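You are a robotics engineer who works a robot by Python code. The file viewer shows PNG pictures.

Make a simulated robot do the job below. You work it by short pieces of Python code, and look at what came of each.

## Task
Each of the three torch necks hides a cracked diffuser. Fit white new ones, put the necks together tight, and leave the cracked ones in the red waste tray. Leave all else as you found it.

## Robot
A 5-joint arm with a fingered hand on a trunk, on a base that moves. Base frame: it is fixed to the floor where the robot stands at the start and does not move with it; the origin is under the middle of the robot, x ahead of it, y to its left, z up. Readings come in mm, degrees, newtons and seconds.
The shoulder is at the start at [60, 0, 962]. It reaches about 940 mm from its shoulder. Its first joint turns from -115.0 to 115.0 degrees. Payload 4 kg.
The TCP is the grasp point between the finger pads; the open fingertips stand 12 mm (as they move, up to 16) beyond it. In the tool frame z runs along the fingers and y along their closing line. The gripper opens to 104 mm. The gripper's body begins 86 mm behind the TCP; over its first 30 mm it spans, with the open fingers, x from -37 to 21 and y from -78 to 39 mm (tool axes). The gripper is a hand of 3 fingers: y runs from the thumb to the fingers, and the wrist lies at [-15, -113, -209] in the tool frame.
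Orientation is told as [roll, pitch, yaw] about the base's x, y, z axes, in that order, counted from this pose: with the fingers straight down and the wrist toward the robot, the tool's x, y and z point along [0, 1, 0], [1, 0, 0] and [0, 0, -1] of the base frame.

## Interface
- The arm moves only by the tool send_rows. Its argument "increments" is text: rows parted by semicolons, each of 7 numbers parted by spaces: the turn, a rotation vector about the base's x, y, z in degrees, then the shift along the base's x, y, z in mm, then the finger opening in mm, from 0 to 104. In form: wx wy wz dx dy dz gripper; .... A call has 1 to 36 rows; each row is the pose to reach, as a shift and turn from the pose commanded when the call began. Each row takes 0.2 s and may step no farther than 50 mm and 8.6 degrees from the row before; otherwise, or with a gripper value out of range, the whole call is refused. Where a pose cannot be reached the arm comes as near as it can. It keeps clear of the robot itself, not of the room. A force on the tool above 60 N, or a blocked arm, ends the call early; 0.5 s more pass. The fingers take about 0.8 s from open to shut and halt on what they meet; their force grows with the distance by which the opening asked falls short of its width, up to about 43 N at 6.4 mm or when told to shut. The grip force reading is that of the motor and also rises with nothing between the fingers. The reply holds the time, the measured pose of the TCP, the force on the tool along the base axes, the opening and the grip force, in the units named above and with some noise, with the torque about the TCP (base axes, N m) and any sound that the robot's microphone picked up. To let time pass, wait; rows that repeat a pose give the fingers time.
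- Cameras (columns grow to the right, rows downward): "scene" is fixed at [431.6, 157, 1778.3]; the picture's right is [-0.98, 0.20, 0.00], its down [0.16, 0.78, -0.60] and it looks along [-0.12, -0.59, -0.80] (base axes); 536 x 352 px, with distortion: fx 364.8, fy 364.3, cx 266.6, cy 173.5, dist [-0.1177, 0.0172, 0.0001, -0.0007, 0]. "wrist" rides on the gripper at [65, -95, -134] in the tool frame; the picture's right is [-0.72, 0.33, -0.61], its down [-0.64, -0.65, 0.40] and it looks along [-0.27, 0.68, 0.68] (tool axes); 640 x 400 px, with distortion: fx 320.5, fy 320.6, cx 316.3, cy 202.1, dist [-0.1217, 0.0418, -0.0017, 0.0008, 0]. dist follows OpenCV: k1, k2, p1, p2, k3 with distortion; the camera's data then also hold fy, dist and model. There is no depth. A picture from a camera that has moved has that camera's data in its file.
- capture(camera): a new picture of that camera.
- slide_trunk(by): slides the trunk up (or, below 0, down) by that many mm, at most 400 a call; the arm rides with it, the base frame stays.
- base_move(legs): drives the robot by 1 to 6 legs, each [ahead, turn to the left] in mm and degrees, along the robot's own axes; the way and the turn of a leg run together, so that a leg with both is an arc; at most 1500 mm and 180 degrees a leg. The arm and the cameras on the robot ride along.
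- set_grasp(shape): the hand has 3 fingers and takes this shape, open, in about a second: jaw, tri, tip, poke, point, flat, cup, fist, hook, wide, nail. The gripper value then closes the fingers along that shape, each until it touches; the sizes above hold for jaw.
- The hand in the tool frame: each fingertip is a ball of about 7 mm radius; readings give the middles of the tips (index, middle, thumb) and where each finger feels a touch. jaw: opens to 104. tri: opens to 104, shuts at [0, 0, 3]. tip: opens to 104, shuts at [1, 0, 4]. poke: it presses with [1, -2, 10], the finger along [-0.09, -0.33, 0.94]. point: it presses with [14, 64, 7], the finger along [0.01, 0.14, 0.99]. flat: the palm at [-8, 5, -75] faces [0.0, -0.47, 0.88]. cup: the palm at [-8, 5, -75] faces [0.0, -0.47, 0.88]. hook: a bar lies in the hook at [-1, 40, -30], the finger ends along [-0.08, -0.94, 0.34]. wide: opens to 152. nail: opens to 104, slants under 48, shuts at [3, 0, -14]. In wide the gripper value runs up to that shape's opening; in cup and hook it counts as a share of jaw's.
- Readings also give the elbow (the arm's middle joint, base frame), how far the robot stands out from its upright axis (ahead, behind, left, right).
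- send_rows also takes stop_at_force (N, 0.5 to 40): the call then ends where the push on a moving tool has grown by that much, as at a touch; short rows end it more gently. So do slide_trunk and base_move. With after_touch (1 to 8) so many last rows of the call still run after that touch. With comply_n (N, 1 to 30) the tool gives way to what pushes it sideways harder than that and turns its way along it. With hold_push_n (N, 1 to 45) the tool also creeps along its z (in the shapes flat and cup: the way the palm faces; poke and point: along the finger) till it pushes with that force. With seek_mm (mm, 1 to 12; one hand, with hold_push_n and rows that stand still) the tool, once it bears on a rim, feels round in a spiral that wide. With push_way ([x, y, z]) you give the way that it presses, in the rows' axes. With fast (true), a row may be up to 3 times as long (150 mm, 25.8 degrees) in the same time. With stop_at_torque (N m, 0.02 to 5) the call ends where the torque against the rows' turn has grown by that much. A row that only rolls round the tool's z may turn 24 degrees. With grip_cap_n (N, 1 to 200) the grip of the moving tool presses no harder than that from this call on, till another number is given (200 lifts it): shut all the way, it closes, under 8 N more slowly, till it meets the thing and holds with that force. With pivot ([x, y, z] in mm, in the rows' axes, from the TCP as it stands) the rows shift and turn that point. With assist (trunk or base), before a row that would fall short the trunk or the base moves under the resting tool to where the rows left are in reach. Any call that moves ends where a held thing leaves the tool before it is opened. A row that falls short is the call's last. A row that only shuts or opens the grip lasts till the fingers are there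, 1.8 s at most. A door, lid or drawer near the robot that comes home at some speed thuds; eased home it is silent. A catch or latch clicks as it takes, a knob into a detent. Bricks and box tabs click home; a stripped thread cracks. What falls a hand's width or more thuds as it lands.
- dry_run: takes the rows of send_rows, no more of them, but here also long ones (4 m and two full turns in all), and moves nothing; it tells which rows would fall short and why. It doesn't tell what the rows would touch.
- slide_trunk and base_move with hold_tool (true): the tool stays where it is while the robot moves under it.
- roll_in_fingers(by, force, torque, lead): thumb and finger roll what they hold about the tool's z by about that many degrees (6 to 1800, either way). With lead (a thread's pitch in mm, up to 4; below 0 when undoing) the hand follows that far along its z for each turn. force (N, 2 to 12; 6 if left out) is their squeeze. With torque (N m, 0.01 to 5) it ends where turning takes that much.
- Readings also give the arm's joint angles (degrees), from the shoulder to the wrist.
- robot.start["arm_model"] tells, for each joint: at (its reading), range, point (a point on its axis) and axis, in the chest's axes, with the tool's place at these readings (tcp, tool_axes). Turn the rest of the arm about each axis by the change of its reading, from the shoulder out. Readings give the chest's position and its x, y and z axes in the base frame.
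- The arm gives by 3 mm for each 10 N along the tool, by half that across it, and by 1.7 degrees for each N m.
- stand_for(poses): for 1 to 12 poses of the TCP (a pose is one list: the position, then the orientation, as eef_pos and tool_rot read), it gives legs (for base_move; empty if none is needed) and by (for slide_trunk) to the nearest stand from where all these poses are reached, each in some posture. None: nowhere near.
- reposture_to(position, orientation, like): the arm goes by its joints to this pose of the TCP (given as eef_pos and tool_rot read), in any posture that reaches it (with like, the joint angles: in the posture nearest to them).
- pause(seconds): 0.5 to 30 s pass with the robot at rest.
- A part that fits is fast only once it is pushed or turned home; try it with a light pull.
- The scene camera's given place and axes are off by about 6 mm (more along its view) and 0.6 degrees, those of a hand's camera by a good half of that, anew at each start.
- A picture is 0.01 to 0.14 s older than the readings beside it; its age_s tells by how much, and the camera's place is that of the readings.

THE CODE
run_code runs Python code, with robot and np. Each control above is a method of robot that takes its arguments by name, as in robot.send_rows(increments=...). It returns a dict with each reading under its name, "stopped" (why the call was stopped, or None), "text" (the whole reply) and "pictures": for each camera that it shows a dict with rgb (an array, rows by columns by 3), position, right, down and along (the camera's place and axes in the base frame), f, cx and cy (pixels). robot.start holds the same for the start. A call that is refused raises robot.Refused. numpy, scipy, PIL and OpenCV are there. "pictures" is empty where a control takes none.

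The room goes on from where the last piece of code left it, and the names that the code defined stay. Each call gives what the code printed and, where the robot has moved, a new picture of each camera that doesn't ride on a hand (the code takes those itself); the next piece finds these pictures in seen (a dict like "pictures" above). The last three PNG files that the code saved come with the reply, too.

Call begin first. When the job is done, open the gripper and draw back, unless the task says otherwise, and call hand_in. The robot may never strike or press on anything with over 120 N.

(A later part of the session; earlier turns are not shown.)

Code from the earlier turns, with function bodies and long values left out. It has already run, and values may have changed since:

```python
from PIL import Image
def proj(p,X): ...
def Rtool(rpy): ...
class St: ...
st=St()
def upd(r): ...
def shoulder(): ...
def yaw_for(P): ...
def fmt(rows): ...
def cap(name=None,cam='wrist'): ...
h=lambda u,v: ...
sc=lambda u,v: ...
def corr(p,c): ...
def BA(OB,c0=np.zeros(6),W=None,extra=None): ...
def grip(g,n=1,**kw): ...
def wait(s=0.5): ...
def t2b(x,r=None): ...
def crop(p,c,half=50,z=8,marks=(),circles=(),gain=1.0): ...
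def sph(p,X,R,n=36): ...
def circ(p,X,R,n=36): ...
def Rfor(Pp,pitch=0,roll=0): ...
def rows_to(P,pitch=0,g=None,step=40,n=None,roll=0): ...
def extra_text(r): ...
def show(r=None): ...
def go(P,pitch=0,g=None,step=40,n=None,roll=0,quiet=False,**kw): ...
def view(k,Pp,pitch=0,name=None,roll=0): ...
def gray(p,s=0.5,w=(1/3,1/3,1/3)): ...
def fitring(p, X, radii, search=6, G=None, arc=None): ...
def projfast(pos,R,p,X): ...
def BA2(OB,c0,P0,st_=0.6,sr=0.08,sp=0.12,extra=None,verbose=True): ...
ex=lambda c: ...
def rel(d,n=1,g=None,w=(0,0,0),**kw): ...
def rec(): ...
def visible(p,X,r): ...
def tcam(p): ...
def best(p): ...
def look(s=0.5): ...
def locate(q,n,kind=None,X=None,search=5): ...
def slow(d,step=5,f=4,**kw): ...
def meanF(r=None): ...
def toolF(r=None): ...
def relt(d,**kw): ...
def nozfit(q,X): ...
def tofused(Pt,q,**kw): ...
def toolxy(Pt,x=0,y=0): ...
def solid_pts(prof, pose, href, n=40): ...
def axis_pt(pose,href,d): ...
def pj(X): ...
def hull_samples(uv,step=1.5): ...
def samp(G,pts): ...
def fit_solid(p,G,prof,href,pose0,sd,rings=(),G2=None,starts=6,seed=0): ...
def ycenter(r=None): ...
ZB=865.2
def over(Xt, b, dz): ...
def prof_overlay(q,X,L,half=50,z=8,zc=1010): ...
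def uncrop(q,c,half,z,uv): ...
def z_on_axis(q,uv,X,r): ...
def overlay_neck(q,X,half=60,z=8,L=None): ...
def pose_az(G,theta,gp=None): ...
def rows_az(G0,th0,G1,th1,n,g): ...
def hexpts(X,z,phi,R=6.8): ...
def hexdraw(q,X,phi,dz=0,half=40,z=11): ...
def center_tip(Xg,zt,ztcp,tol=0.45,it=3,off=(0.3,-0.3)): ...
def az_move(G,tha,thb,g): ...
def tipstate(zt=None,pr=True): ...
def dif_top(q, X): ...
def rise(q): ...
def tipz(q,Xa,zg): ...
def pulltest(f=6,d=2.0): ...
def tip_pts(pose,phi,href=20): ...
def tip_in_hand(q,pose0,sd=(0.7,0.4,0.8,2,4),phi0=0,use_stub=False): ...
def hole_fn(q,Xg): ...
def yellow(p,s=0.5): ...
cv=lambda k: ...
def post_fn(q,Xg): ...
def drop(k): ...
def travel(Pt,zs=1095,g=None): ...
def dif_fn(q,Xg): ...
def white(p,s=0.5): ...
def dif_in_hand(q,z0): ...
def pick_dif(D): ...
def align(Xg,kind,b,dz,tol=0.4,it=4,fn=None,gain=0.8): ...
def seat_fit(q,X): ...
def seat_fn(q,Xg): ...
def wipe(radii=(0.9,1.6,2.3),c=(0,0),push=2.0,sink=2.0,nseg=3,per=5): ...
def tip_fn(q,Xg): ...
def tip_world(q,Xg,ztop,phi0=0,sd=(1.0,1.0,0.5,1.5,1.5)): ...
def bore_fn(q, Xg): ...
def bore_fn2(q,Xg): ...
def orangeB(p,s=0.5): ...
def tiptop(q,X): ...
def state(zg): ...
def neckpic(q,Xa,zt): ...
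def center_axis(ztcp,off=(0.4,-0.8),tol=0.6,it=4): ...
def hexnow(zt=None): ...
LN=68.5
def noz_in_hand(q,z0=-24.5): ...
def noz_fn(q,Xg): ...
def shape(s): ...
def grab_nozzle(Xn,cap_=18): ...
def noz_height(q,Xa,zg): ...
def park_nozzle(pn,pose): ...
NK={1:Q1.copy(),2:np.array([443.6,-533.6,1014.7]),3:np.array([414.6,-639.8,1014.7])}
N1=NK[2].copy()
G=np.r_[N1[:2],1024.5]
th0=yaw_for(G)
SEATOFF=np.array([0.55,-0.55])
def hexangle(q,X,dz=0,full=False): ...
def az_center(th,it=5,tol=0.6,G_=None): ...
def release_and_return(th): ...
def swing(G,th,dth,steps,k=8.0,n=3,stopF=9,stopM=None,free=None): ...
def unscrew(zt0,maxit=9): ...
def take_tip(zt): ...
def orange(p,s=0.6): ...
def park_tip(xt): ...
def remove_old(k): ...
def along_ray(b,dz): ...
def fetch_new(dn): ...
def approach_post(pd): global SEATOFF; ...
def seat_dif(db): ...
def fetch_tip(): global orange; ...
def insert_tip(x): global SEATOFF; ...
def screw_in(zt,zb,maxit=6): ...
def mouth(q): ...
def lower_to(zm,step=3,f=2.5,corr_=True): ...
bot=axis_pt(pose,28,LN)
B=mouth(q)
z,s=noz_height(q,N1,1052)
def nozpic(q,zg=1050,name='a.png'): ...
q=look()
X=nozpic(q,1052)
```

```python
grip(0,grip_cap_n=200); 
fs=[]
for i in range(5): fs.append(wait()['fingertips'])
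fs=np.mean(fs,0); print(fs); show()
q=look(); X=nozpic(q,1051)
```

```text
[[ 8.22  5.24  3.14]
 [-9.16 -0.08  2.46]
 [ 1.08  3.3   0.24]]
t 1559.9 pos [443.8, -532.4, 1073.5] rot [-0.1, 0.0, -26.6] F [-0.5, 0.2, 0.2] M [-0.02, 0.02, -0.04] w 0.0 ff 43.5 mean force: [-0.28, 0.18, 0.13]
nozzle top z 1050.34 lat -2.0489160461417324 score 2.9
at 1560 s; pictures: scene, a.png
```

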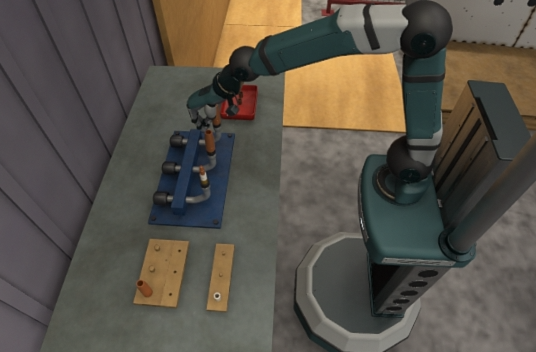

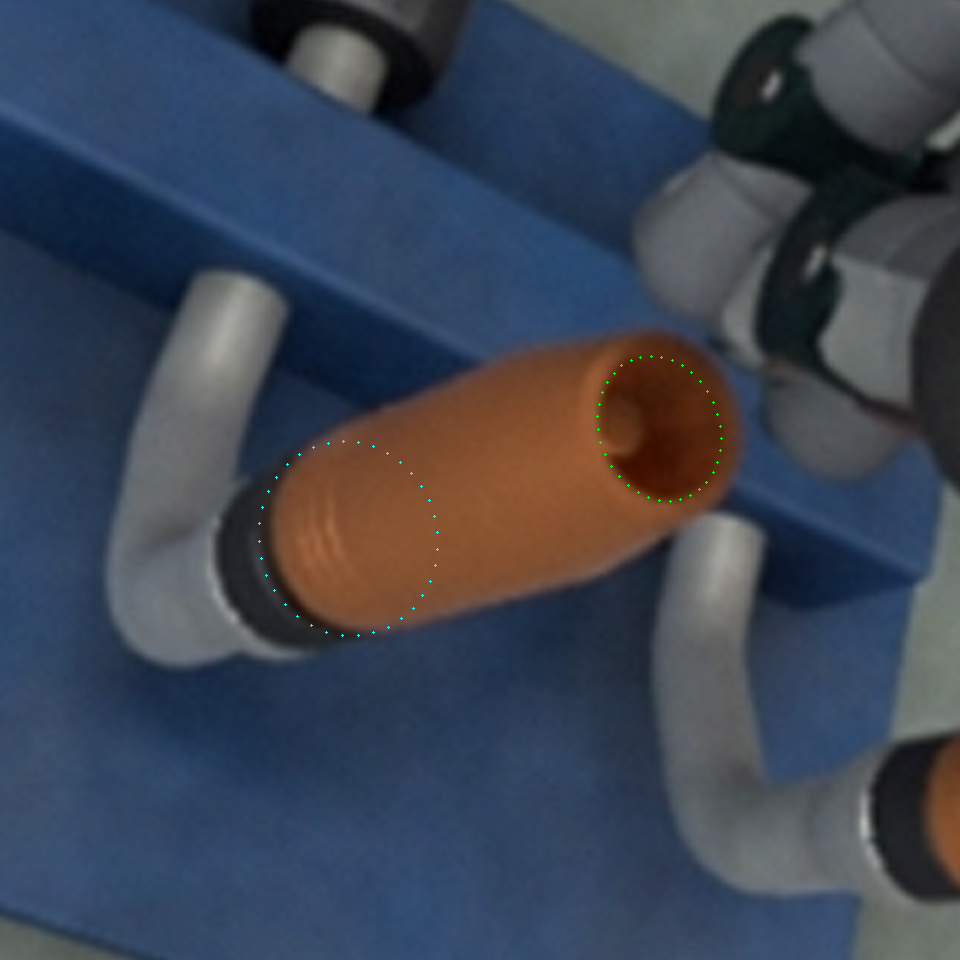

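```python
pp=np.r_[(fs[0,:2]+fs[1,:2])/2,(fs[0,2]+fs[1,2])/2+7]; print(pp)
Xtop=np.r_[0.5*X[:2]+0.5*N1[:2],1052.]; print(X,Xtop)
q=look(); e=Xtop-(q['T']+q['R']@pp); print(e)
r=slow([e[0],e[1],e[2]+4],step=3,f=3); q=look(); e=Xtop-(q['T']+q['R']@pp); print(e)
r=slow([e[0],e[1],e[2]-4],step=1,f=4); wait(); show(); q=look(); print(q['T']+q['R']@pp)
Image.fromarray(crop(q,proj(q,np.r_[N1[:2],1025]),half=80,z=6,gain=1.6,circles=[(circ(q,np.r_[N1[:2],979.9],12.2),(0,255,255))])).save('a.png')
```

```text
[-0.47  2.58  9.8 ]
[ 441.73 -534.53 1050.34] [ 442.66 -534.07 1052.  ]
[ -3.74  -0.22 -11.62]
[-0.45 -0.82 -5.43]
t 1566.8 pos [441.1, -532.4, 1064.4] rot [-0.1, 0.0, -26.6] F [-0.6, 1.1, 0.7] M [-0.02, -0.01, -0.01] w 0.0 ff 43.2 mean force: [-0.1, 0.5, 0.97]
[ 443.33 -533.52 1054.56]
at 1567 s; pictures: scene, a.png
```

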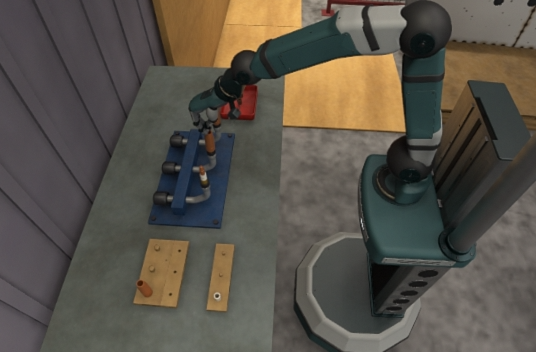

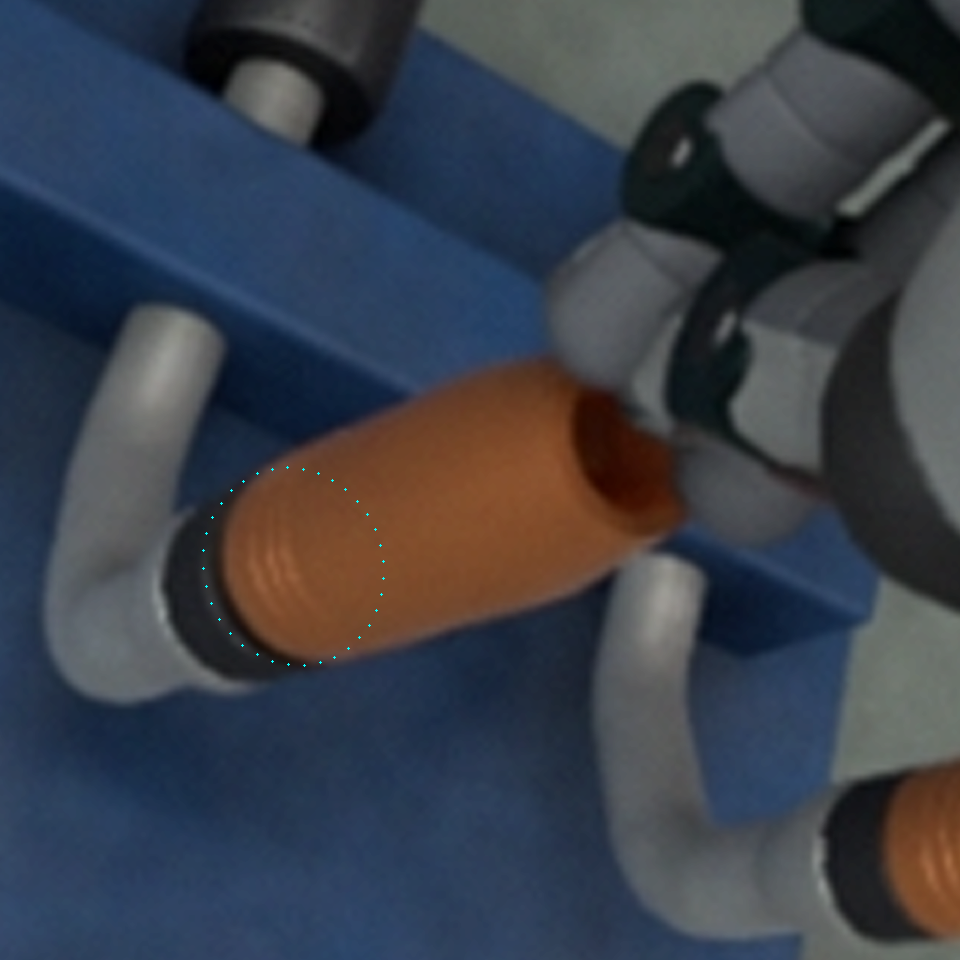

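```python
print(r['stopped'])
def press_steps(n,Fmax=30,d=2.0):
    for i in range(n):
        F=meanF(); lat=np.clip(F[:2]/8,-0.7,0.7)*(np.hypot(*F[:2])>2)
        r=rel([lat[0],lat[1],-d],n=2); q=look(); print((q['T']+q['R']@pp),meanF(),extra_text(r)[1:],extra_text(st.r)[1:],st.r['fingertips'])
        if meanF()[2]>Fmax or np.hypot(*meanF()[:2])>8 or r['stopped']: break
    return q
q=press_steps(9,Fmax=27)
Image.fromarray(crop(q,proj(q,np.r_[N1[:2],1025]),half=80,z=6,gain=1.6,circles=[(circ(q,np.r_[N1[:2],979.9],12.2),(0,255,255))])).save('a.png')
```

```text
stopped in row 7: the force on the tool changed by as much as was asked; the commanded pose now lies on the row's line, as far along as the tool got
[ 443.07 -534.28 1053.79] [-0.04 -0.25  4.36] [] [] [[8.4, 5.4, 3.2], [-9.1, -0.3, 2.2], [1.0, 4.3, -0.2]]
[ 443.43 -533.34 1053.82] [ 2.07 -0.58  7.35] [] [] [[9.3, 3.7, 3.6], [-10.7, -0.5, 2.5], [1.5, 6.1, -0.4]]
[ 444.56 -534.42 1052.08] [2.55 0.08 8.54] [] ['touch: [[6.2, 5.4, 1.2], -, -]'] [[7.7, 0.8, 0.8], [-10.2, -9.1, -1.7], [1.5, 13.2, -3.7]]
[ 445.51 -532.68 1051.51] [3.27 0.4  9.96] [] ['touch: [[4.5, 3.6, -0.2], -, -]'] [[7.7, 0.8, 0.8], [-10.6, -10.0, -3.9], [-0.2, 13.1, -4.6]]
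[ 445.53 -532.69 1051.3 ] [ 3.75  0.37 12.92] [] ['touch: [[4.9, 2.9, 3.1], -, -]'] [[7.7, 0.8, 0.8], [-10.6, -10.0, -3.9], [-0.3, 14.4, -4.4]]
[ 446.8  -532.69 1049.92] [ 3.54  0.09 16.07] [] ['touch: [[4.8, 2.1, 4.0], -, -]'] [[7.0, -0.2, 0.1], [-10.6, -10.0, -3.9], [-0.3, 14.4, -4.4]]
[ 446.99 -532.67 1049.66] [ 3.68 -0.18 18.51] [] ['touch: [[5.0, 1.6, 2.7], -, -]'] [[7.0, -1.4, -0.5], [-10.6, -10.0, -3.9], [-0.3, 14.4, -4.4]]
[ 447.19 -533.37 1049.35] [ 3.39 -0.19 22.37] [] ['touch: [[5.8, 0.8, 4.4], -, -]'] [[6.8, -0.9, -0.5], [-10.2, -11.1, -4.0], [-0.3, 14.4, -4.4]]
[ 448.52 -532.87 1049.19] [ 3.19 -0.56 25.29] [] ['touch: [[4.7, -0.1, 3.9], -, -]'] [[7.3, -1.2, -1.0], [-10.2, -11.1, -4.0], [-0.3, 14.4, -4.4]]
at 1580 s; pictures: scene, a.png
```

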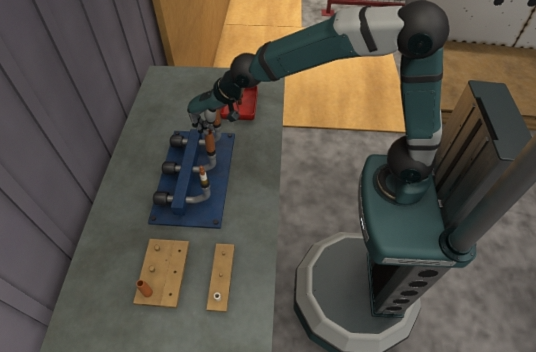

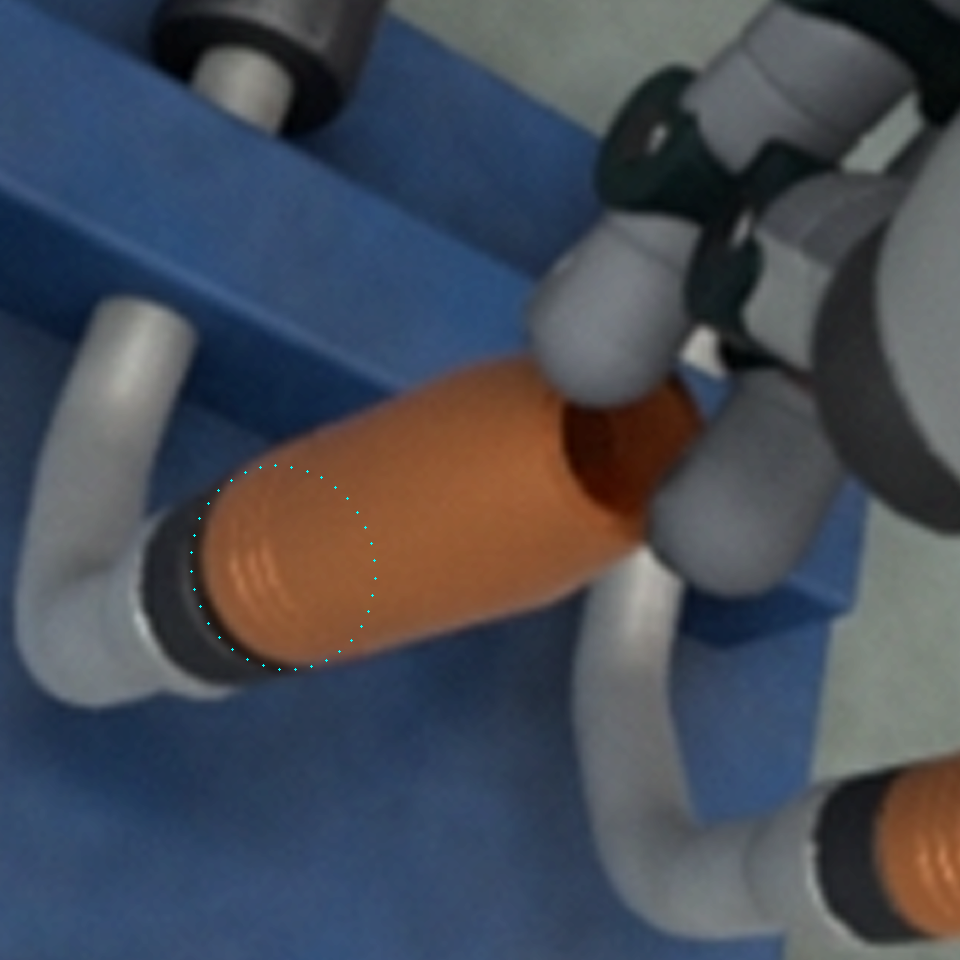

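```python
rel([0,0,12],n=4); wait(); show(); rel([0,0,22],n=3); wait(); show()
grip(44); show(); print(st.r['fingertips'])
q=look(); tofused(np.r_[N1[:2],1075],q,step=8,stop_at_force=3); q=look(); X=nozpic(q,1050,'a.png'); qa=q
# same view of the untouched nozzle 3 for comparison
N2_=N1.copy(); N1=NK[3].copy()
go(np.r_[NK[2][:2],1095],quiet=True); go(np.r_[N1[:2],1095],step=25,quiet=True); q=look(); tofused(np.r_[N1[:2],1075],q,step=8,stop_at_force=3); q=look(); X=nozpic(q,1048.4,'b.png'); qb=q
N1=N2_
```

```text
t 1581.6 pos [443.8, -531.0, 1061.2] rot [0.1, -0.3, -26.7] F [1.0, 0.4, 5.3] M [0.03, -0.04, 0.0] w 0.0 ff 43.0 mean force: [0.48, 1.15, 5.63] touch: [[5.1, 4.9, 0.0], -, -]
t 1583.1 pos [442.7, -529.6, 1080.0] rot [0.0, 0.1, -26.7] F [-0.7, 0.5, 0.2] M [0.01, -0.06, 0.0] w 0.0 ff 43.0 mean force: [-0.15, 0.08, -0.06]
t 1584.5 pos [442.7, -529.6, 1079.9] rot [0.0, 0.1, -26.7] F [0.7, -0.2, 0.0] M [0.04, 0.02, 0.04] w 43.1 ff 0.0 mean force: [-0.16, -0.01, 0.2]
[[8.7, 29.2, 4.4], [-9.9, 28.7, 3.6], [-0.2, -29.5, 2.9]]
nozzle top z 1049.87 lat -2.436649888604131 score 5.6
nozzle top z 1046.77 lat -0.44812457120738663 score 5.0
at 1591 s; pictures: scene, a.png, b.png
```

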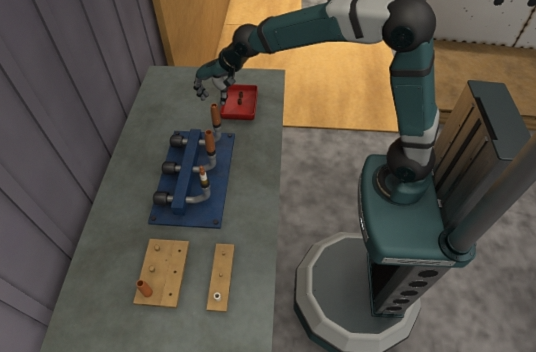

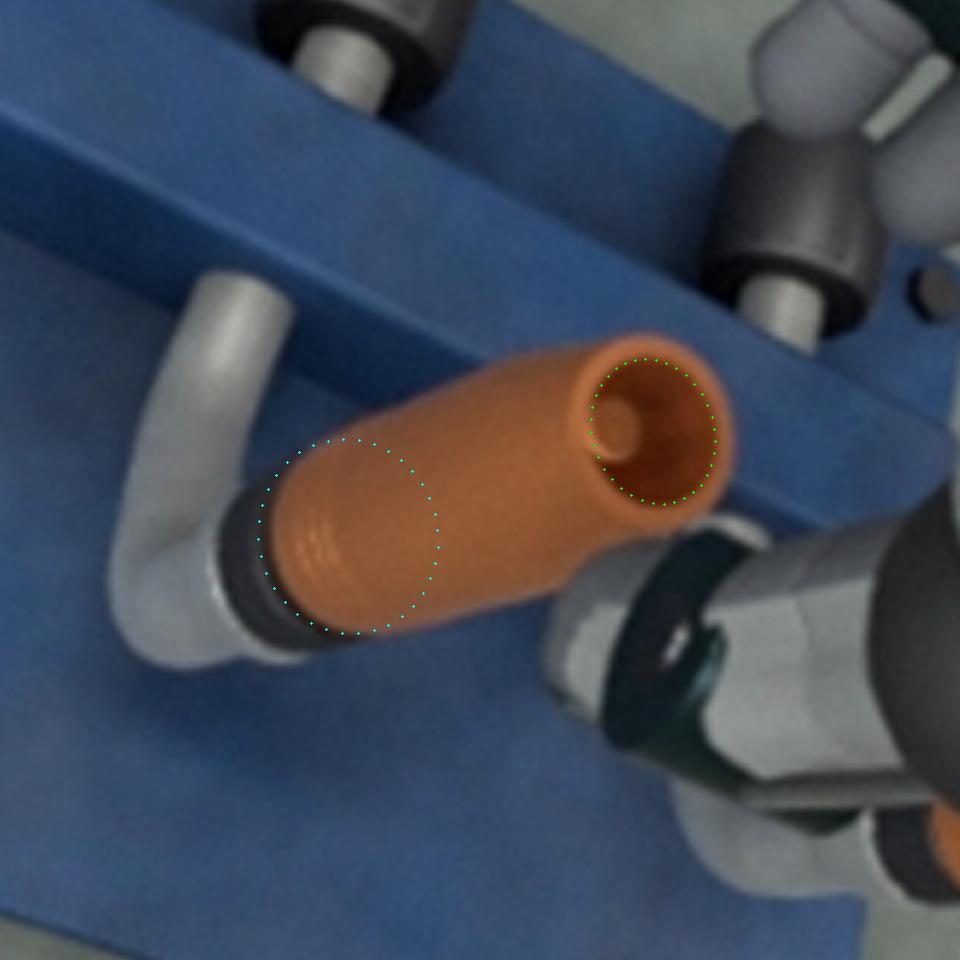

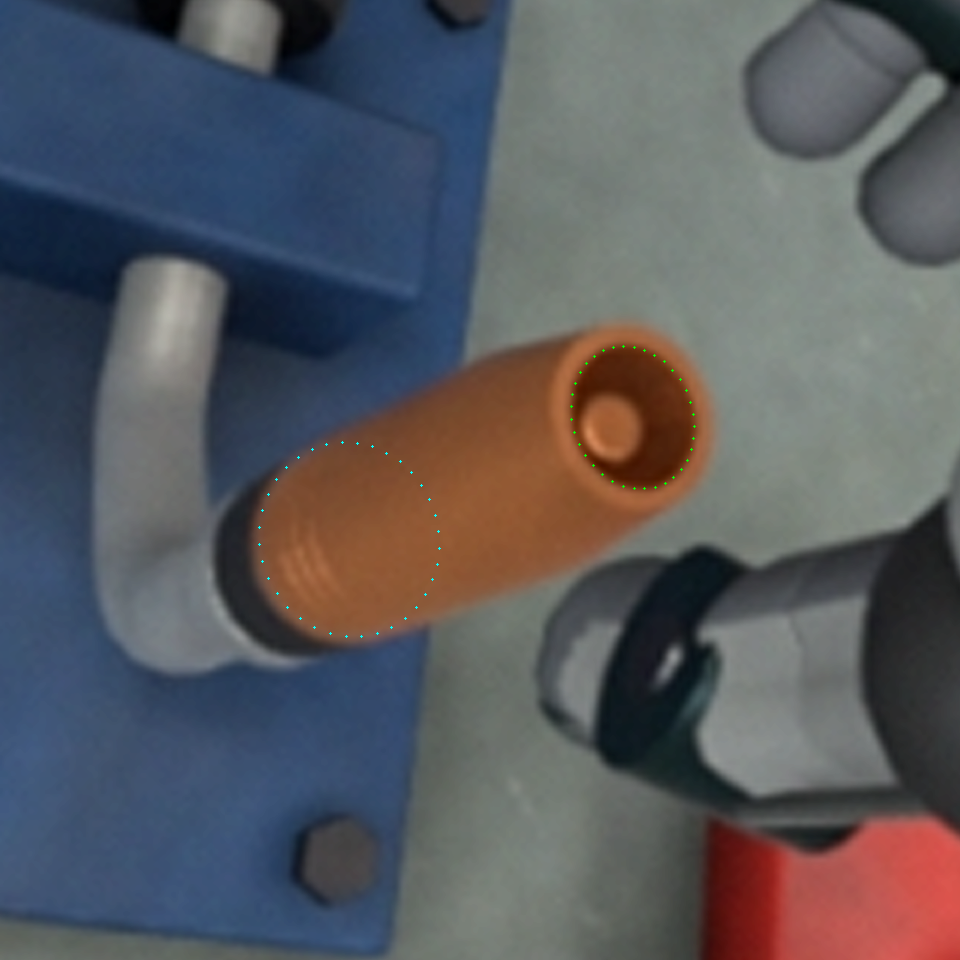

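```python
go(np.r_[NK[3][:2],1092],quiet=True); go(np.r_[N1[:2],1092],step=25,quiet=True); q=look()
bN=np.array([-0.6,-0.8,0.])
def on_axis(z,it=3,tol=0.6):
    for i in range(it+1):
        q=look(); e=np.r_[N1[:2],z]-(q['T']+q['R']@bN); print('to axis',e)
        if i==it or (np.hypot(*e[:2])<tol and abs(e[2])<1.5): break
        tofused(q['T']+e*[1,1,abs(e[2])>1.2],q,step=7,stop_at_force=4)
    return q
q=on_axis(1070,it=1); q=on_axis(1024)
grip(0,grip_cap_n=15); wait(); show(); print(st.r['fingertips'],toolF())
grip(0,n=3,grip_cap_n=30); wait(); show(); print(st.r['fingertips'],toolF())
q=look()
def gappic(q,half=70,z=6): return crop(q,proj(q,np.r_[N1[:2],1008]),half=half,z=z,gain=1.7,circles=[(circ(q,np.r_[N1[:2],979.5],12.2),(0,255,255))])
Image.fromarray(gappic(q)).save('a.png')
```

```text
to axis [ -0.63   0.7  -20.88]
to axis [ 0.51 -0.85 -1.7 ]
to axis [  0.51  -0.85 -47.74]
to axis [ 0.47 -0.56  0.21]
to axis [-0.78 -0.74 -0.64]
to axis [ 1.1  -0.62  0.79]
t 1603.3 pos [443.2, -533.1, 1022.5] rot [0.0, -0.2, -26.9] F [0.7, 1.7, -0.7] M [0.01, 0.0, 0.06] w 16.8 ff 9.9 mean force: [0.6, 0.44, 0.12] touch: [[5.7, 7.9, 3.6], [-7.0, 8.8, 3.6], [0.4, -12.3, 3.0]]
[[8.6, 11.8, 4.3], [-9.0, 13.4, 4.4], [1.1, -19.7, 3.5]] [ 0.66  0.34 -0.12]
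t 1604.6 pos [443.0, -533.4, 1022.5] rot [0.0, -0.2, -27.1] F [-0.5, 1.3, -0.1] M [-0.01, -0.03, -0.03] w 14.3 ff 21.0 mean force: [-0.85, 1.24, 0.16] touch: [[7.2, 8.0, 4.2], [-7.9, 8.8, 3.9], [0.3, -13.0, 3.3]]
[[10.2, 11.3, 3.1], [-8.5, 12.5, 3.0], [0.8, -17.5, 3.6]] [ 0.72 -1.32 -0.16]
at 1605 s; pictures: scene, a.png
```

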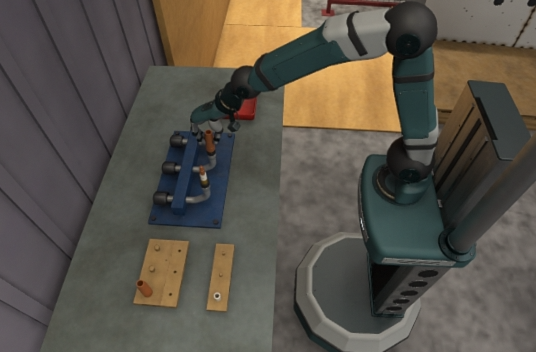

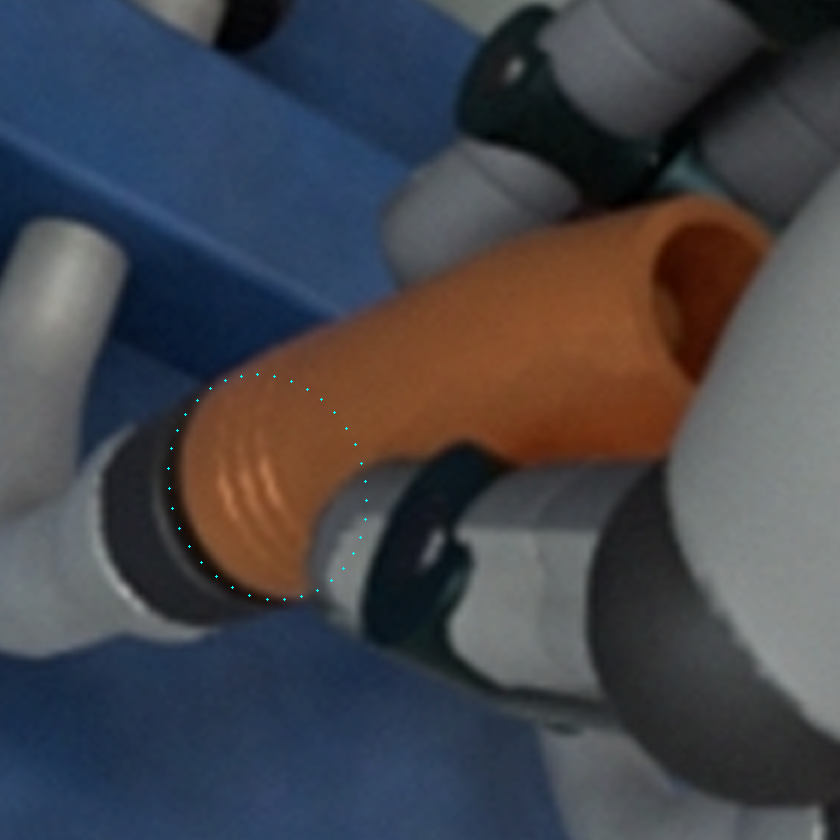

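```python
from scipy.ndimage import map_coordinates, gaussian_filter1d
def gap(q,Nc=None):
    Nc=N1 if Nc is None else Nc
    v=(q['position']-Nc)[:2]; a0=np.arctan2(v[1],v[0]); zs=np.arange(955,1000,0.2); im=q['rgb'].astype(float); out=[]
    for da in np.radians(np.arange(-30,31,6)):
        pts=np.c_[Nc[0]+12.2*np.cos(a0+da)+0*zs,Nc[1]+12.2*np.sin(a0+da)+0*zs,zs]; uv=proj(q,pts)
        c=[map_coordinates(im[...,k],[uv[:,1],uv[:,0]],order=3) for k in range(3)]
        o=gaussian_filter1d(c[0]-c[2],3,order=1); g=-gaussian_filter1d(c[1]+c[2],3,order=1)
        zo=zs[np.argmax(o*(zs>972))]; zc=zs[np.argmax(g*(zs<zo-5)*(zs>zo-22))]; out.append((zo,zc))
    out=np.array(out); return np.round([np.median(out[:,0]),np.median(out[:,1]),np.median(out[:,0]-out[:,1])],2)
print('n3',gap(qb,NK[3]),'n2 before',gap(qa),'now',gap(q))
def push_steps(n,Fmax=32,d=2.0,**kw):
    for i in range(n):
        F=meanF(); lat=np.clip(F[:2]/6,-0.8,0.8)*(np.hypot(*F[:2])>1.5)
        r=rel([lat[0],lat[1],-d],n=2,**kw); q=look(); print(q['T'],meanF(),st.r['finger_force'],'gap',gap(q),[t for t in extra_text(r)+extra_text(st.r) if not t.startswith(('touch','mean'))])
        if meanF()[2]>Fmax or np.hypot(*meanF()[:2])>8 or r['stopped'] or q['T'][2]<1008: break
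    return q
grip(0,n=4,grip_cap_n=40); wait(); show(); print(st.r['fingertips'])
q=push_steps(12,Fmax=30,d=2.5)
Image.fromarray(gappic(q)).save('a.png')
```

```text
n3 [977.8 964.2  13.6] n2 before [983.2 965.4  17.8] now [982.  963.2  18.6]
t 1606.9 pos [443.0, -535.3, 1023.0] rot [-0.1, -0.3, -26.9] F [-1.0, 1.0, 0.4] M [-0.07, -0.05, -0.03] w 10.9 ff 39.6 mean force: [-1.06, -1.31, 0.5] touch: [[8.5, 9.1, 4.3], [-6.8, 7.9, 5.8], [-0.4, -11.6, 1.5]]
[[11.7, 12.6, 4.8], [-11.3, 9.9, 3.1], [0.9, -14.4, 2.5]]
[ 443.3  -535.67 1022.29] [-2.04  0.61  3.24] 40.3 gap [984.6 965.8  18.8] []
[ 442.69 -535.16 1022.41] [-0.81 -0.36  7.58] 39.7 gap [983.8 964.8  19.2] []
[ 442.96 -534.92 1021.92] [-0.48  1.18 11.08] 40.4 gap [983.2 964.   19. ] []
[ 443.85 -535.35 1021.67] [-1.18  2.09 14.62] 40.1 gap [984.4 966.   18.4] []
[ 442.53 -534.66 1018.62] [-2.3  -0.51 12.22] 39.8 gap [980.6 965.6  15. ] ['heard: snap']
[ 441.83 -536.68 1016.07] [-3.63 -2.18 14.11] 39.8 gap [980.  966.4  13.6] []
[ 441.94 -534.69 1016.85] [-4.71  1.01 18.67] 40.4 gap [979.8 966.4  13.6] []
[ 442.15 -535.03 1016.21] [-3.96  0.07 22.34] 39.6 gap [980.  966.6  13.6] []
[ 442.33 -535.22 1015.51] [-1.88  0.12 25.83] 39.8 gap [980.2 967.   13.6] []
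[ 441.77 -534.55 1014.98] [-1.72  1.69 29.36] 39.9 gap [978.6 965.2  13.4] []
[ 441.83 -534.86 1014.64] [ 0.63 -0.43 32.83] 40.1 gap [980.  966.4  13.4] []
at 1620 s; pictures: scene, a.png
```

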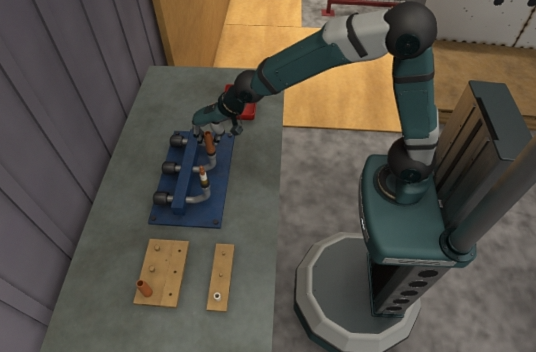

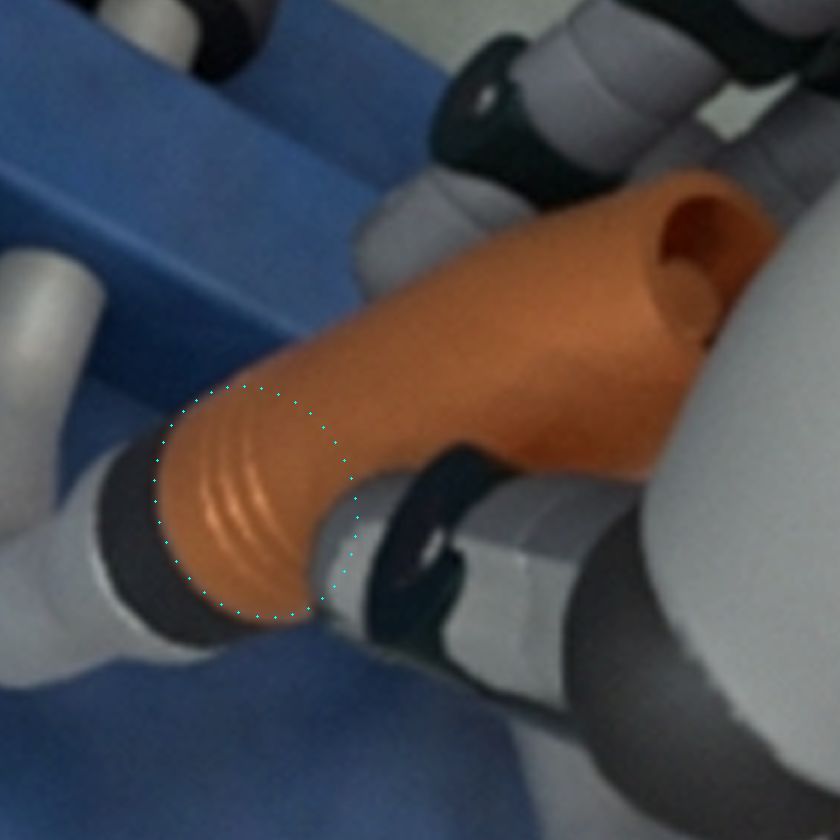

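```python
def unload_release():
    for i in range(8):
        F=meanF()
        if F[2]<4: break
        rel([np.clip(F[0]/8,-.6,.6),np.clip(F[1]/8,-.6,.6),min(5,F[2]*0.45)],n=2); wait(); print(st.r['eef_pos'],meanF())
    grip(44); show()
    r=slow([0,0,1075-st.r['eef_pos'][2]],step=8,f=4); q=look(); show()
    X=nozpic(q,1048.4); print('gap',gap(q)); return q
q=unload_release()
```

```text
[441.0, -534.9, 1015.7] [ 0.92 -1.35 24.21]
[442.1, -534.0, 1014.1] [-0.07  0.84 14.29]
[442.0, -533.7, 1014.5] [ 0.64 -1.68  6.67]
[440.8, -536.1, 1015.5] [ 1.75 -2.23  1.16]
t 1625.8 pos [440.9, -533.2, 1013.7] rot [0.0, -0.2, -26.9] F [1.0, -0.7, 0.0] M [0.03, 0.0, 0.01] w 44.7 ff 0.0 mean force: [0.51, -1.35, 1.1]
t 1629.2 pos [440.8, -533.4, 1076.9] rot [0.0, -0.2, -26.9] F [0.3, 0.6, -0.1] M [0.02, 0.01, 0.0] w 45.5 ff 0.0 mean force: [0.07, 0.45, 0.07]
nozzle top z 1048.76 lat -0.11822712958275634 score 5.7
gap [978.8 966.4  12.6]
at 1629 s; pictures: scene, a.png
```

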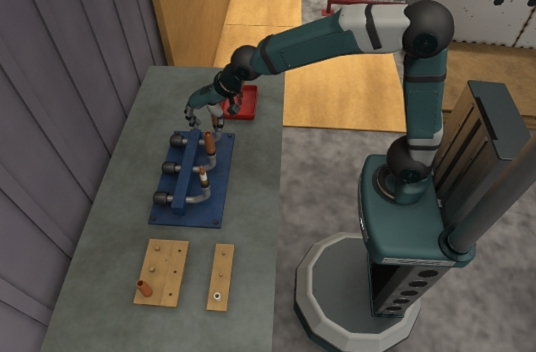

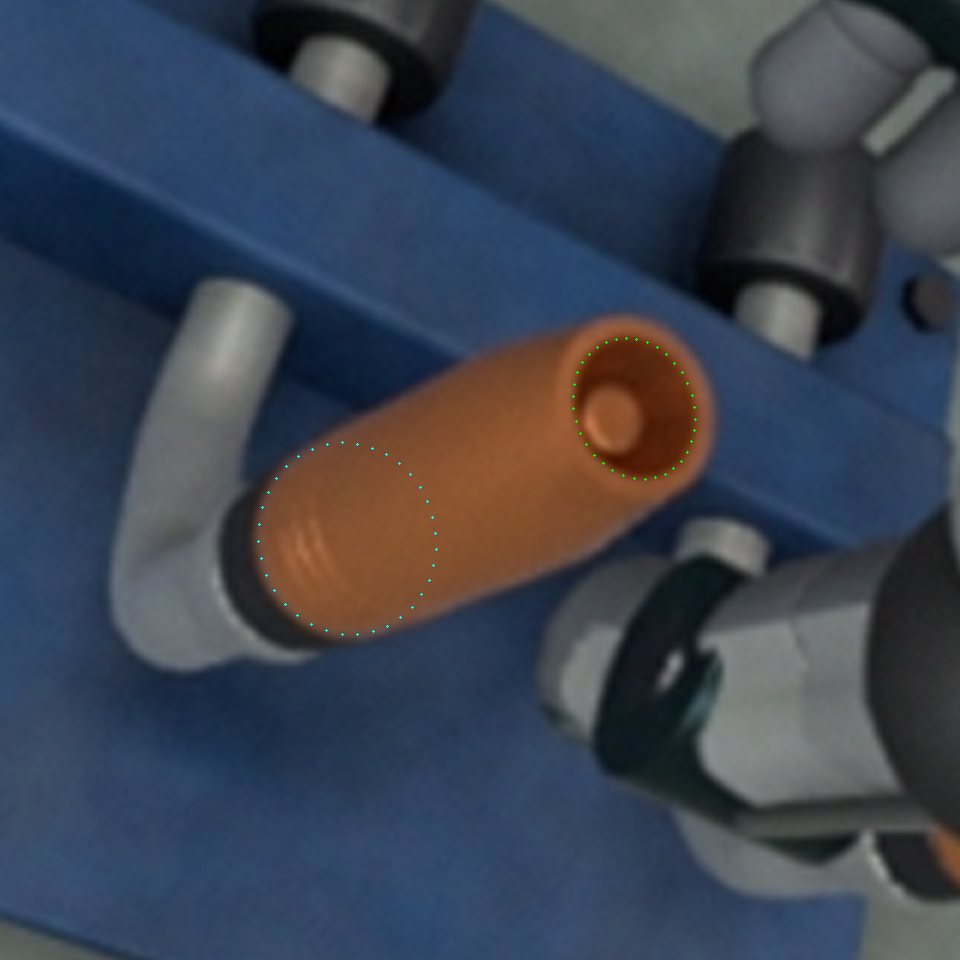

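```python
def set_neck(k):
    global N1,G,th0,SEATOFF
    N1=NK[k].copy(); G=np.r_[N1[:2],1024.5]; th0=yaw_for(G); SEATOFF=np.array([0.55,-0.55])
def fetch_nozzle(Xn):
    travel(Xn+[0,0,22],zs=1110,g=44)
    q,X=grab_nozzle(Xn,cap_=13)
    z0=(q['R'].T@(X-q['T']))[2]
    r=slow([0,0,18],step=2,f=4); show()
    if r['stopped']: return None
    r=slow([0,0,25],step=6,f=4); q=look(); show()
    pose,im=noz_in_hand(q,z0); Image.fromarray(im).save('a.png'); return pose
set_neck(1)
pose=fetch_nozzle(np.array([656.8,-197.3,ZB+LN]))
```

```text
t 1635.5 pos [659.2, -195.5, 953.2] rot [0.0, -0.3, 8.4] F [-1.1, -0.2, 0.3] M [-0.02, 0.02, 0.01] w 45.5 ff 0.0
target-part [ -2.19  -2.48 -18.57] score 3.5 X-Xg [0.01 0.44 0.  ]
target-part [  0.88  -1.21 -18.8 ] score 3.4 X-Xg [ 1.14 -1.15  0.  ]
target-part [  0.46   0.52 -20.07] score 4.0 X-Xg [ 1.56 -0.5   0.  ]
t 1641.0 pos [658.3, -197.6, 908.2] rot [-0.1, -0.3, 8.3] F [0.6, 1.0, 0.3] M [0.04, 0.0, 0.01] w 45.5 ff 0.1 mean force: [0.06, 0.07, 0.65]
top in tool [  0.3    0.42 -25.09]
t 1643.7 pos [658.3, -197.6, 908.1] rot [-0.1, -0.3, 8.3] F [0.1, -0.9, -0.6] M [0.02, -0.01, -0.03] w 16.8 ff 13.3 mean force: [0.29, -0.11, -0.17] touch: [[7.0, 9.0, 4.0], [-7.0, 9.3, 3.2], [-2.2, -12.4, 3.5]]
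[-0.15  0.27  0.17] [[9.8, 13.4, 4.6], [-8.5, 15.1, 3.1], [-1.3, -17.6, 3.5]]
t 1646.0 pos [656.3, -197.8, 928.2] rot [-0.1, -0.3, 8.3] F [0.3, -0.1, -1.5] M [-0.01, 0.03, 0.01] w 16.9 ff 12.4 touch: [[6.6, 8.8, 3.7], [-8.6, 10.1, 2.4], [-1.6, -12.3, 2.7]]
t 1648.0 pos [656.3, -197.8, 951.9] rot [-0.1, -0.3, 8.3] F [0.7, -0.5, -1.2] M [0.0, 0.04, 0.01] w 16.9 ff 13.2 mean force: [0.01, 0.2, -1.33] touch: [[7.3, 8.8, 4.0], [-7.7, 10.8, 3.3], [-0.6, -12.1, 2.9]]
tips centre [-1.09  0.31 17.03] pose [-0.65  0.03  3.32  0.32 -0.92] score -548 top [ -0.21   0.19 -24.68] bottom [-1.31 -0.19 43.81]
at 1648 s; pictures: scene, a.png
```

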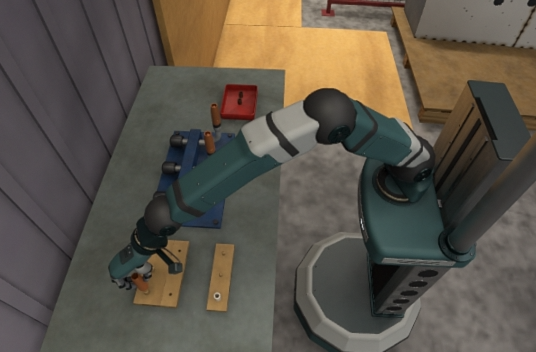

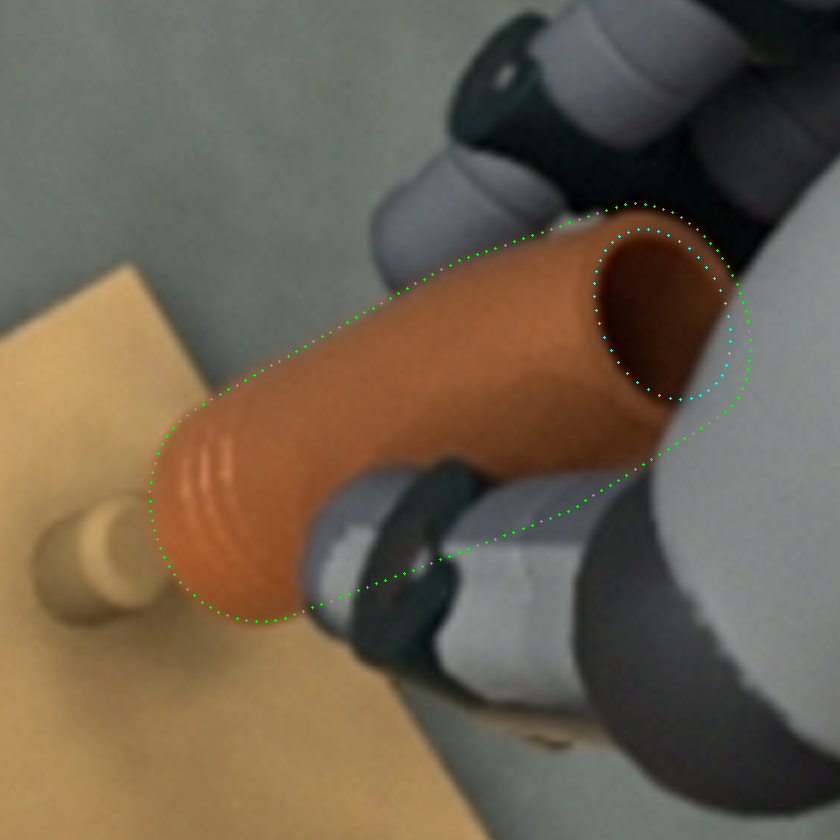

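```python
def slide_on():
    global pose,bot
    bot=axis_pt(pose,28,LN); Xt=np.r_[N1[:2],1044.]
    travel(over(Xt,bot,22),zs=1120)
    q=look(); pose,im=noz_in_hand(q,axis_pt(pose,28,0)[2]); bot=axis_pt(pose,28,LN)
    Image.fromarray(crop(q,proj(q,np.r_[N1[:2],1030]),half=75,z=6,gain=1.6)).save('b.png')
    r,q,B=lower_to(1040,step=4)
    if r['stopped']: return False
    r,q,B=lower_to(1021,step=2.5)
    if r['stopped']: return False
    b0=bot; pose,im=noz_in_hand(q,axis_pt(pose,28,0)[2]); bot=0.7*axis_pt(pose,28,LN)+0.3*b0
    Xa,s=seat_fn(q,N1); e=(Xa-mouth(q))[:2]; print('axis-mouth',e)
    r=slow([e[0],e[1],-12],step=1.2,f=2.5); q=look(); B=mouth(q); print('mouth',B-[N1[0],N1[1],0],'F',meanF(),r['stopped'])
    if not r['stopped']:
        r=slow([0,0,-26],step=1.2,f=4); show(); q=look(); B=mouth(q); print('mouth',B-[N1[0],N1[1],0],'F',meanF(),r['stopped'])
    Image.fromarray(gappic(q)).save('a.png'); print('gap',gap(q)); return B[2]<992
print(slide_on())
```

```text
t 1653.5 pos [475.0, -425.6, 1109.6] rot [0.2, 0.1, -14.6] F [0.7, 0.7, -1.9] M [0.0, -0.01, 0.01] w 16.9 ff 13.1 touch: [[6.0, 9.2, 3.6], [-7.7, 10.1, 2.9], [-2.3, -12.1, 2.8]]
tips centre [-1.07  0.51 16.87] pose [-1.2   0.03  3.65  0.94 -0.65] score -671 top [ -0.88   0.49 -24.34] bottom [-1.66 -0.64 44.14]
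mouth [   1.77    0.76 1040.57] F [-0.07  0.21 -0.93] None
mouth [  -1.04   -0.31 1021.22] F [-0.08  0.18 -1.43] None
tips centre [-1.07  0.51 16.87] pose [-1.35  0.26  3.51  0.53 -1.12] score -671 top [ -0.81   0.52 -24.49] bottom [-2.15 -0.11 44.  ]
axis-mouth [-0.29  0.92]
mouth [   0.08    0.45 1010.35] F [ 0.14  0.18 -1.35] None
t 1667.6 pos [473.0, -425.0, 1032.1] rot [0.2, 0.0, -14.7] F [0.4, 0.1, 1.6] M [-0.04, -0.03, -0.01] w 16.3 ff 13.0 touch: [[5.5, 8.3, 3.7], [-8.7, 9.6, 3.4], [-2.0, -12.4, 3.1]] stopped in row 20: the force on the tool changed by as much as was asked; the commanded pose now lies on the row's line, as far along as the tool got
mouth [ -1.62   0.91 989.32] F [ 0.67 -0.32  0.1 ] stopped in row 20: the force on the tool changed by as much as was asked; the commanded pose now lies on the row's line, as far along as the tool got
gap [985.2 965.6  20.2]
True
at 1668 s; pictures: scene, b.png, a.png
```

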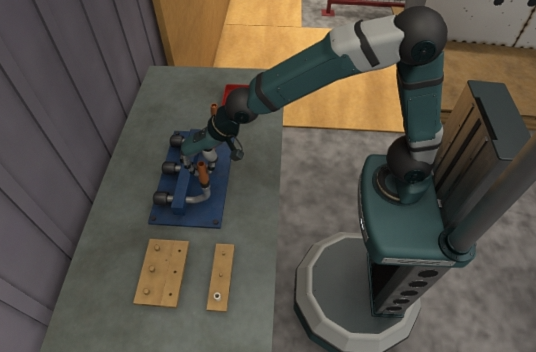

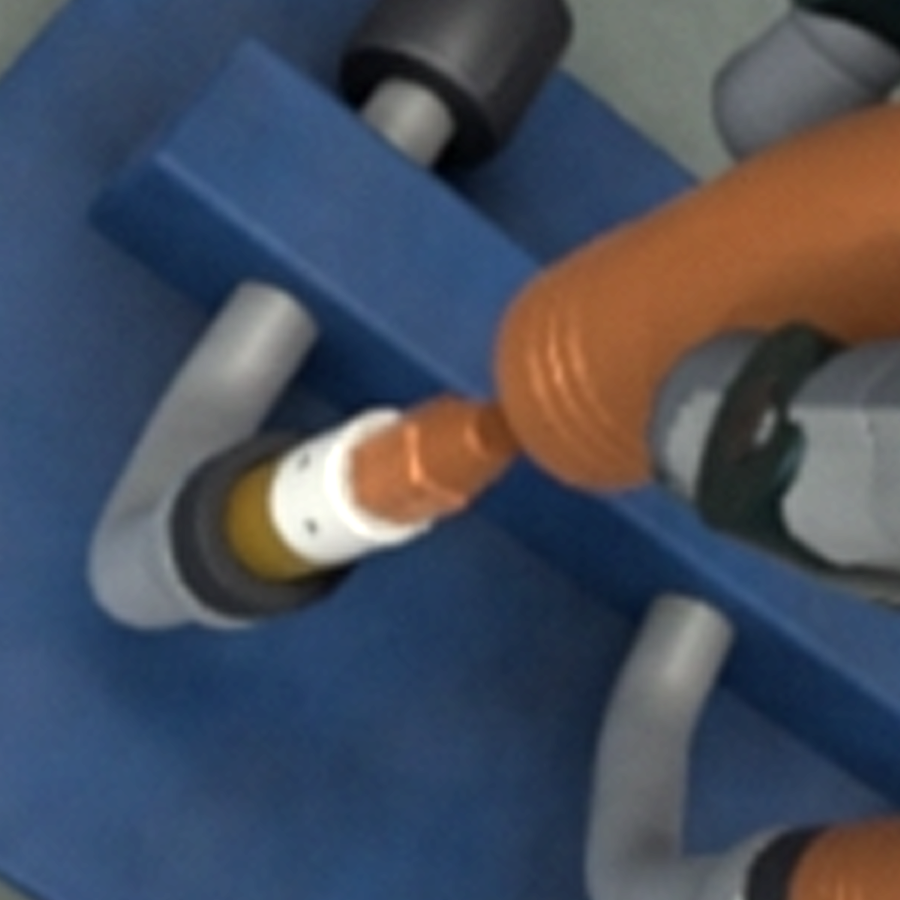

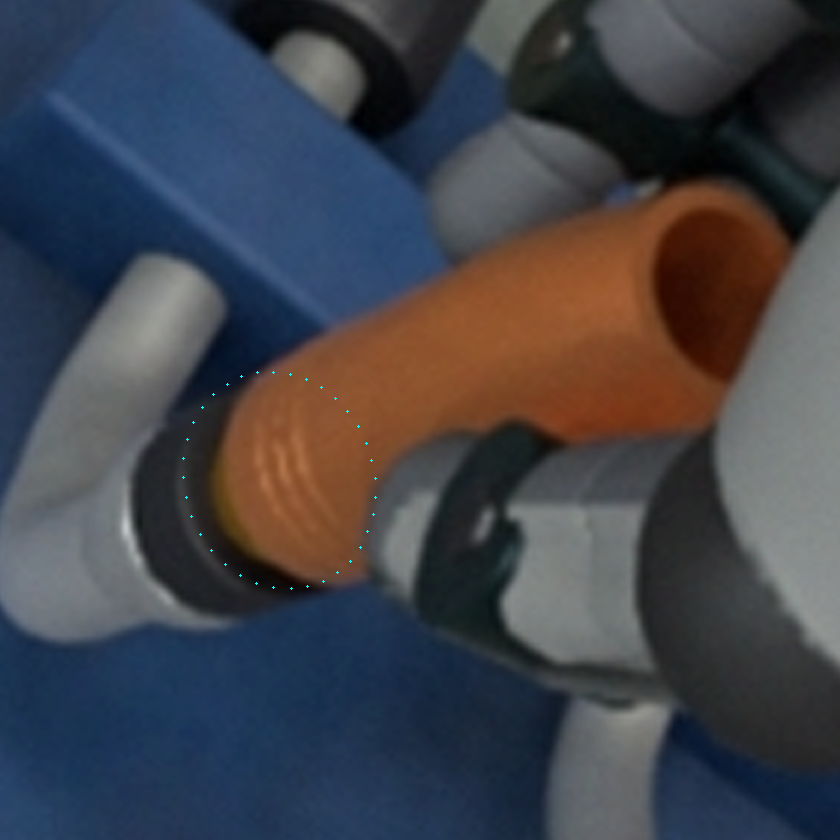

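```python
def push_home(Fmax=24):
    q=push_steps(4,Fmax=4.5,d=2.0)
    F=meanF(); rel([0,0,max(1,F[2]*0.5)]); grip(40); 
    q=on_axis(1024)
    grip(0,grip_cap_n=15); wait(); grip(0,n=3,grip_cap_n=30); wait(); grip(0,n=4,grip_cap_n=40); wait(); show(); print(st.r['fingertips'],toolF())
    f=np.array(st.r['fingertips'])
    if f[0,1]-f[2,1]<20: print('grip odd'); return None
    q=push_steps(12,Fmax=Fmax,d=2.5)
    Image.fromarray(gappic(q)).save('a.png'); return q
q=push_home()
```

```text
[ 472.42 -425.26 1033.11] [0.48 0.2  3.5 ] 13.2 gap [986.4 966.2  20. ] []
[ 472.03 -425.2  1030.41] [0.85 0.15 2.69] 12.5 gap [985.6 965.8  20.2] []
[ 472.42 -425.34 1029.58] [ 0.27 -0.45  4.13] 13.0 gap [986.2 966.4  19.6] []
[ 472.44 -424.98 1028.49] [ 0.24 -0.04  6.28] 12.9 gap [985.2 966.2  18.8] []
to axis [ 0.99 -2.41 -4.6 ]
to axis [ 0.37 -0.76  0.05]
to axis [0.18 0.46 0.08]
t 1682.8 pos [472.8, -428.9, 1023.8] rot [0.0, -0.3, -14.7] F [-1.0, -0.3, 0.0] M [-0.17, -0.07, -0.08] w 11.2 ff 40.1 mean force: [-1.58, -1.31, -0.2] touch: [[8.9, 9.1, 3.0], [-6.5, 9.5, 8.5], [-1.0, -11.0, 1.9]]
[[12.7, 10.3, 3.1], [-8.5, 12.5, 4.4], [-2.2, -14.4, 2.3]] [-1.67 -1.2   0.19]
[ 472.32 -428.85 1023.1 ] [-1.13 -1.23  3.6 ] 40.2 gap [984.  964.2  19.8] []
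[ 472.69 -429.58 1022.87] [-1.4  -0.92  7.2 ] 40.1 gap [985.2 965.8  19.4] []
[ 472.59 -430.17 1020.69] [-2.7  -4.53 10.1 ] 39.9 gap [983.2 965.6  17.6] []
[ 472.08 -431.55 1020.84] [-1.77 -0.99 13.71] 40.4 gap [983.4 965.8  17.4] []
[ 473.2  -429.37 1017.4 ] [-0.76  6.02 12.9 ] 39.3 gap [981.  966.8  14.2] ['heard: snap']
[ 473.69 -429.14 1016.29] [ 0.1   8.2  14.55] 40.0 gap [980.8 967.4  13.4] []
at 1690 s; pictures: scene, a.png
```

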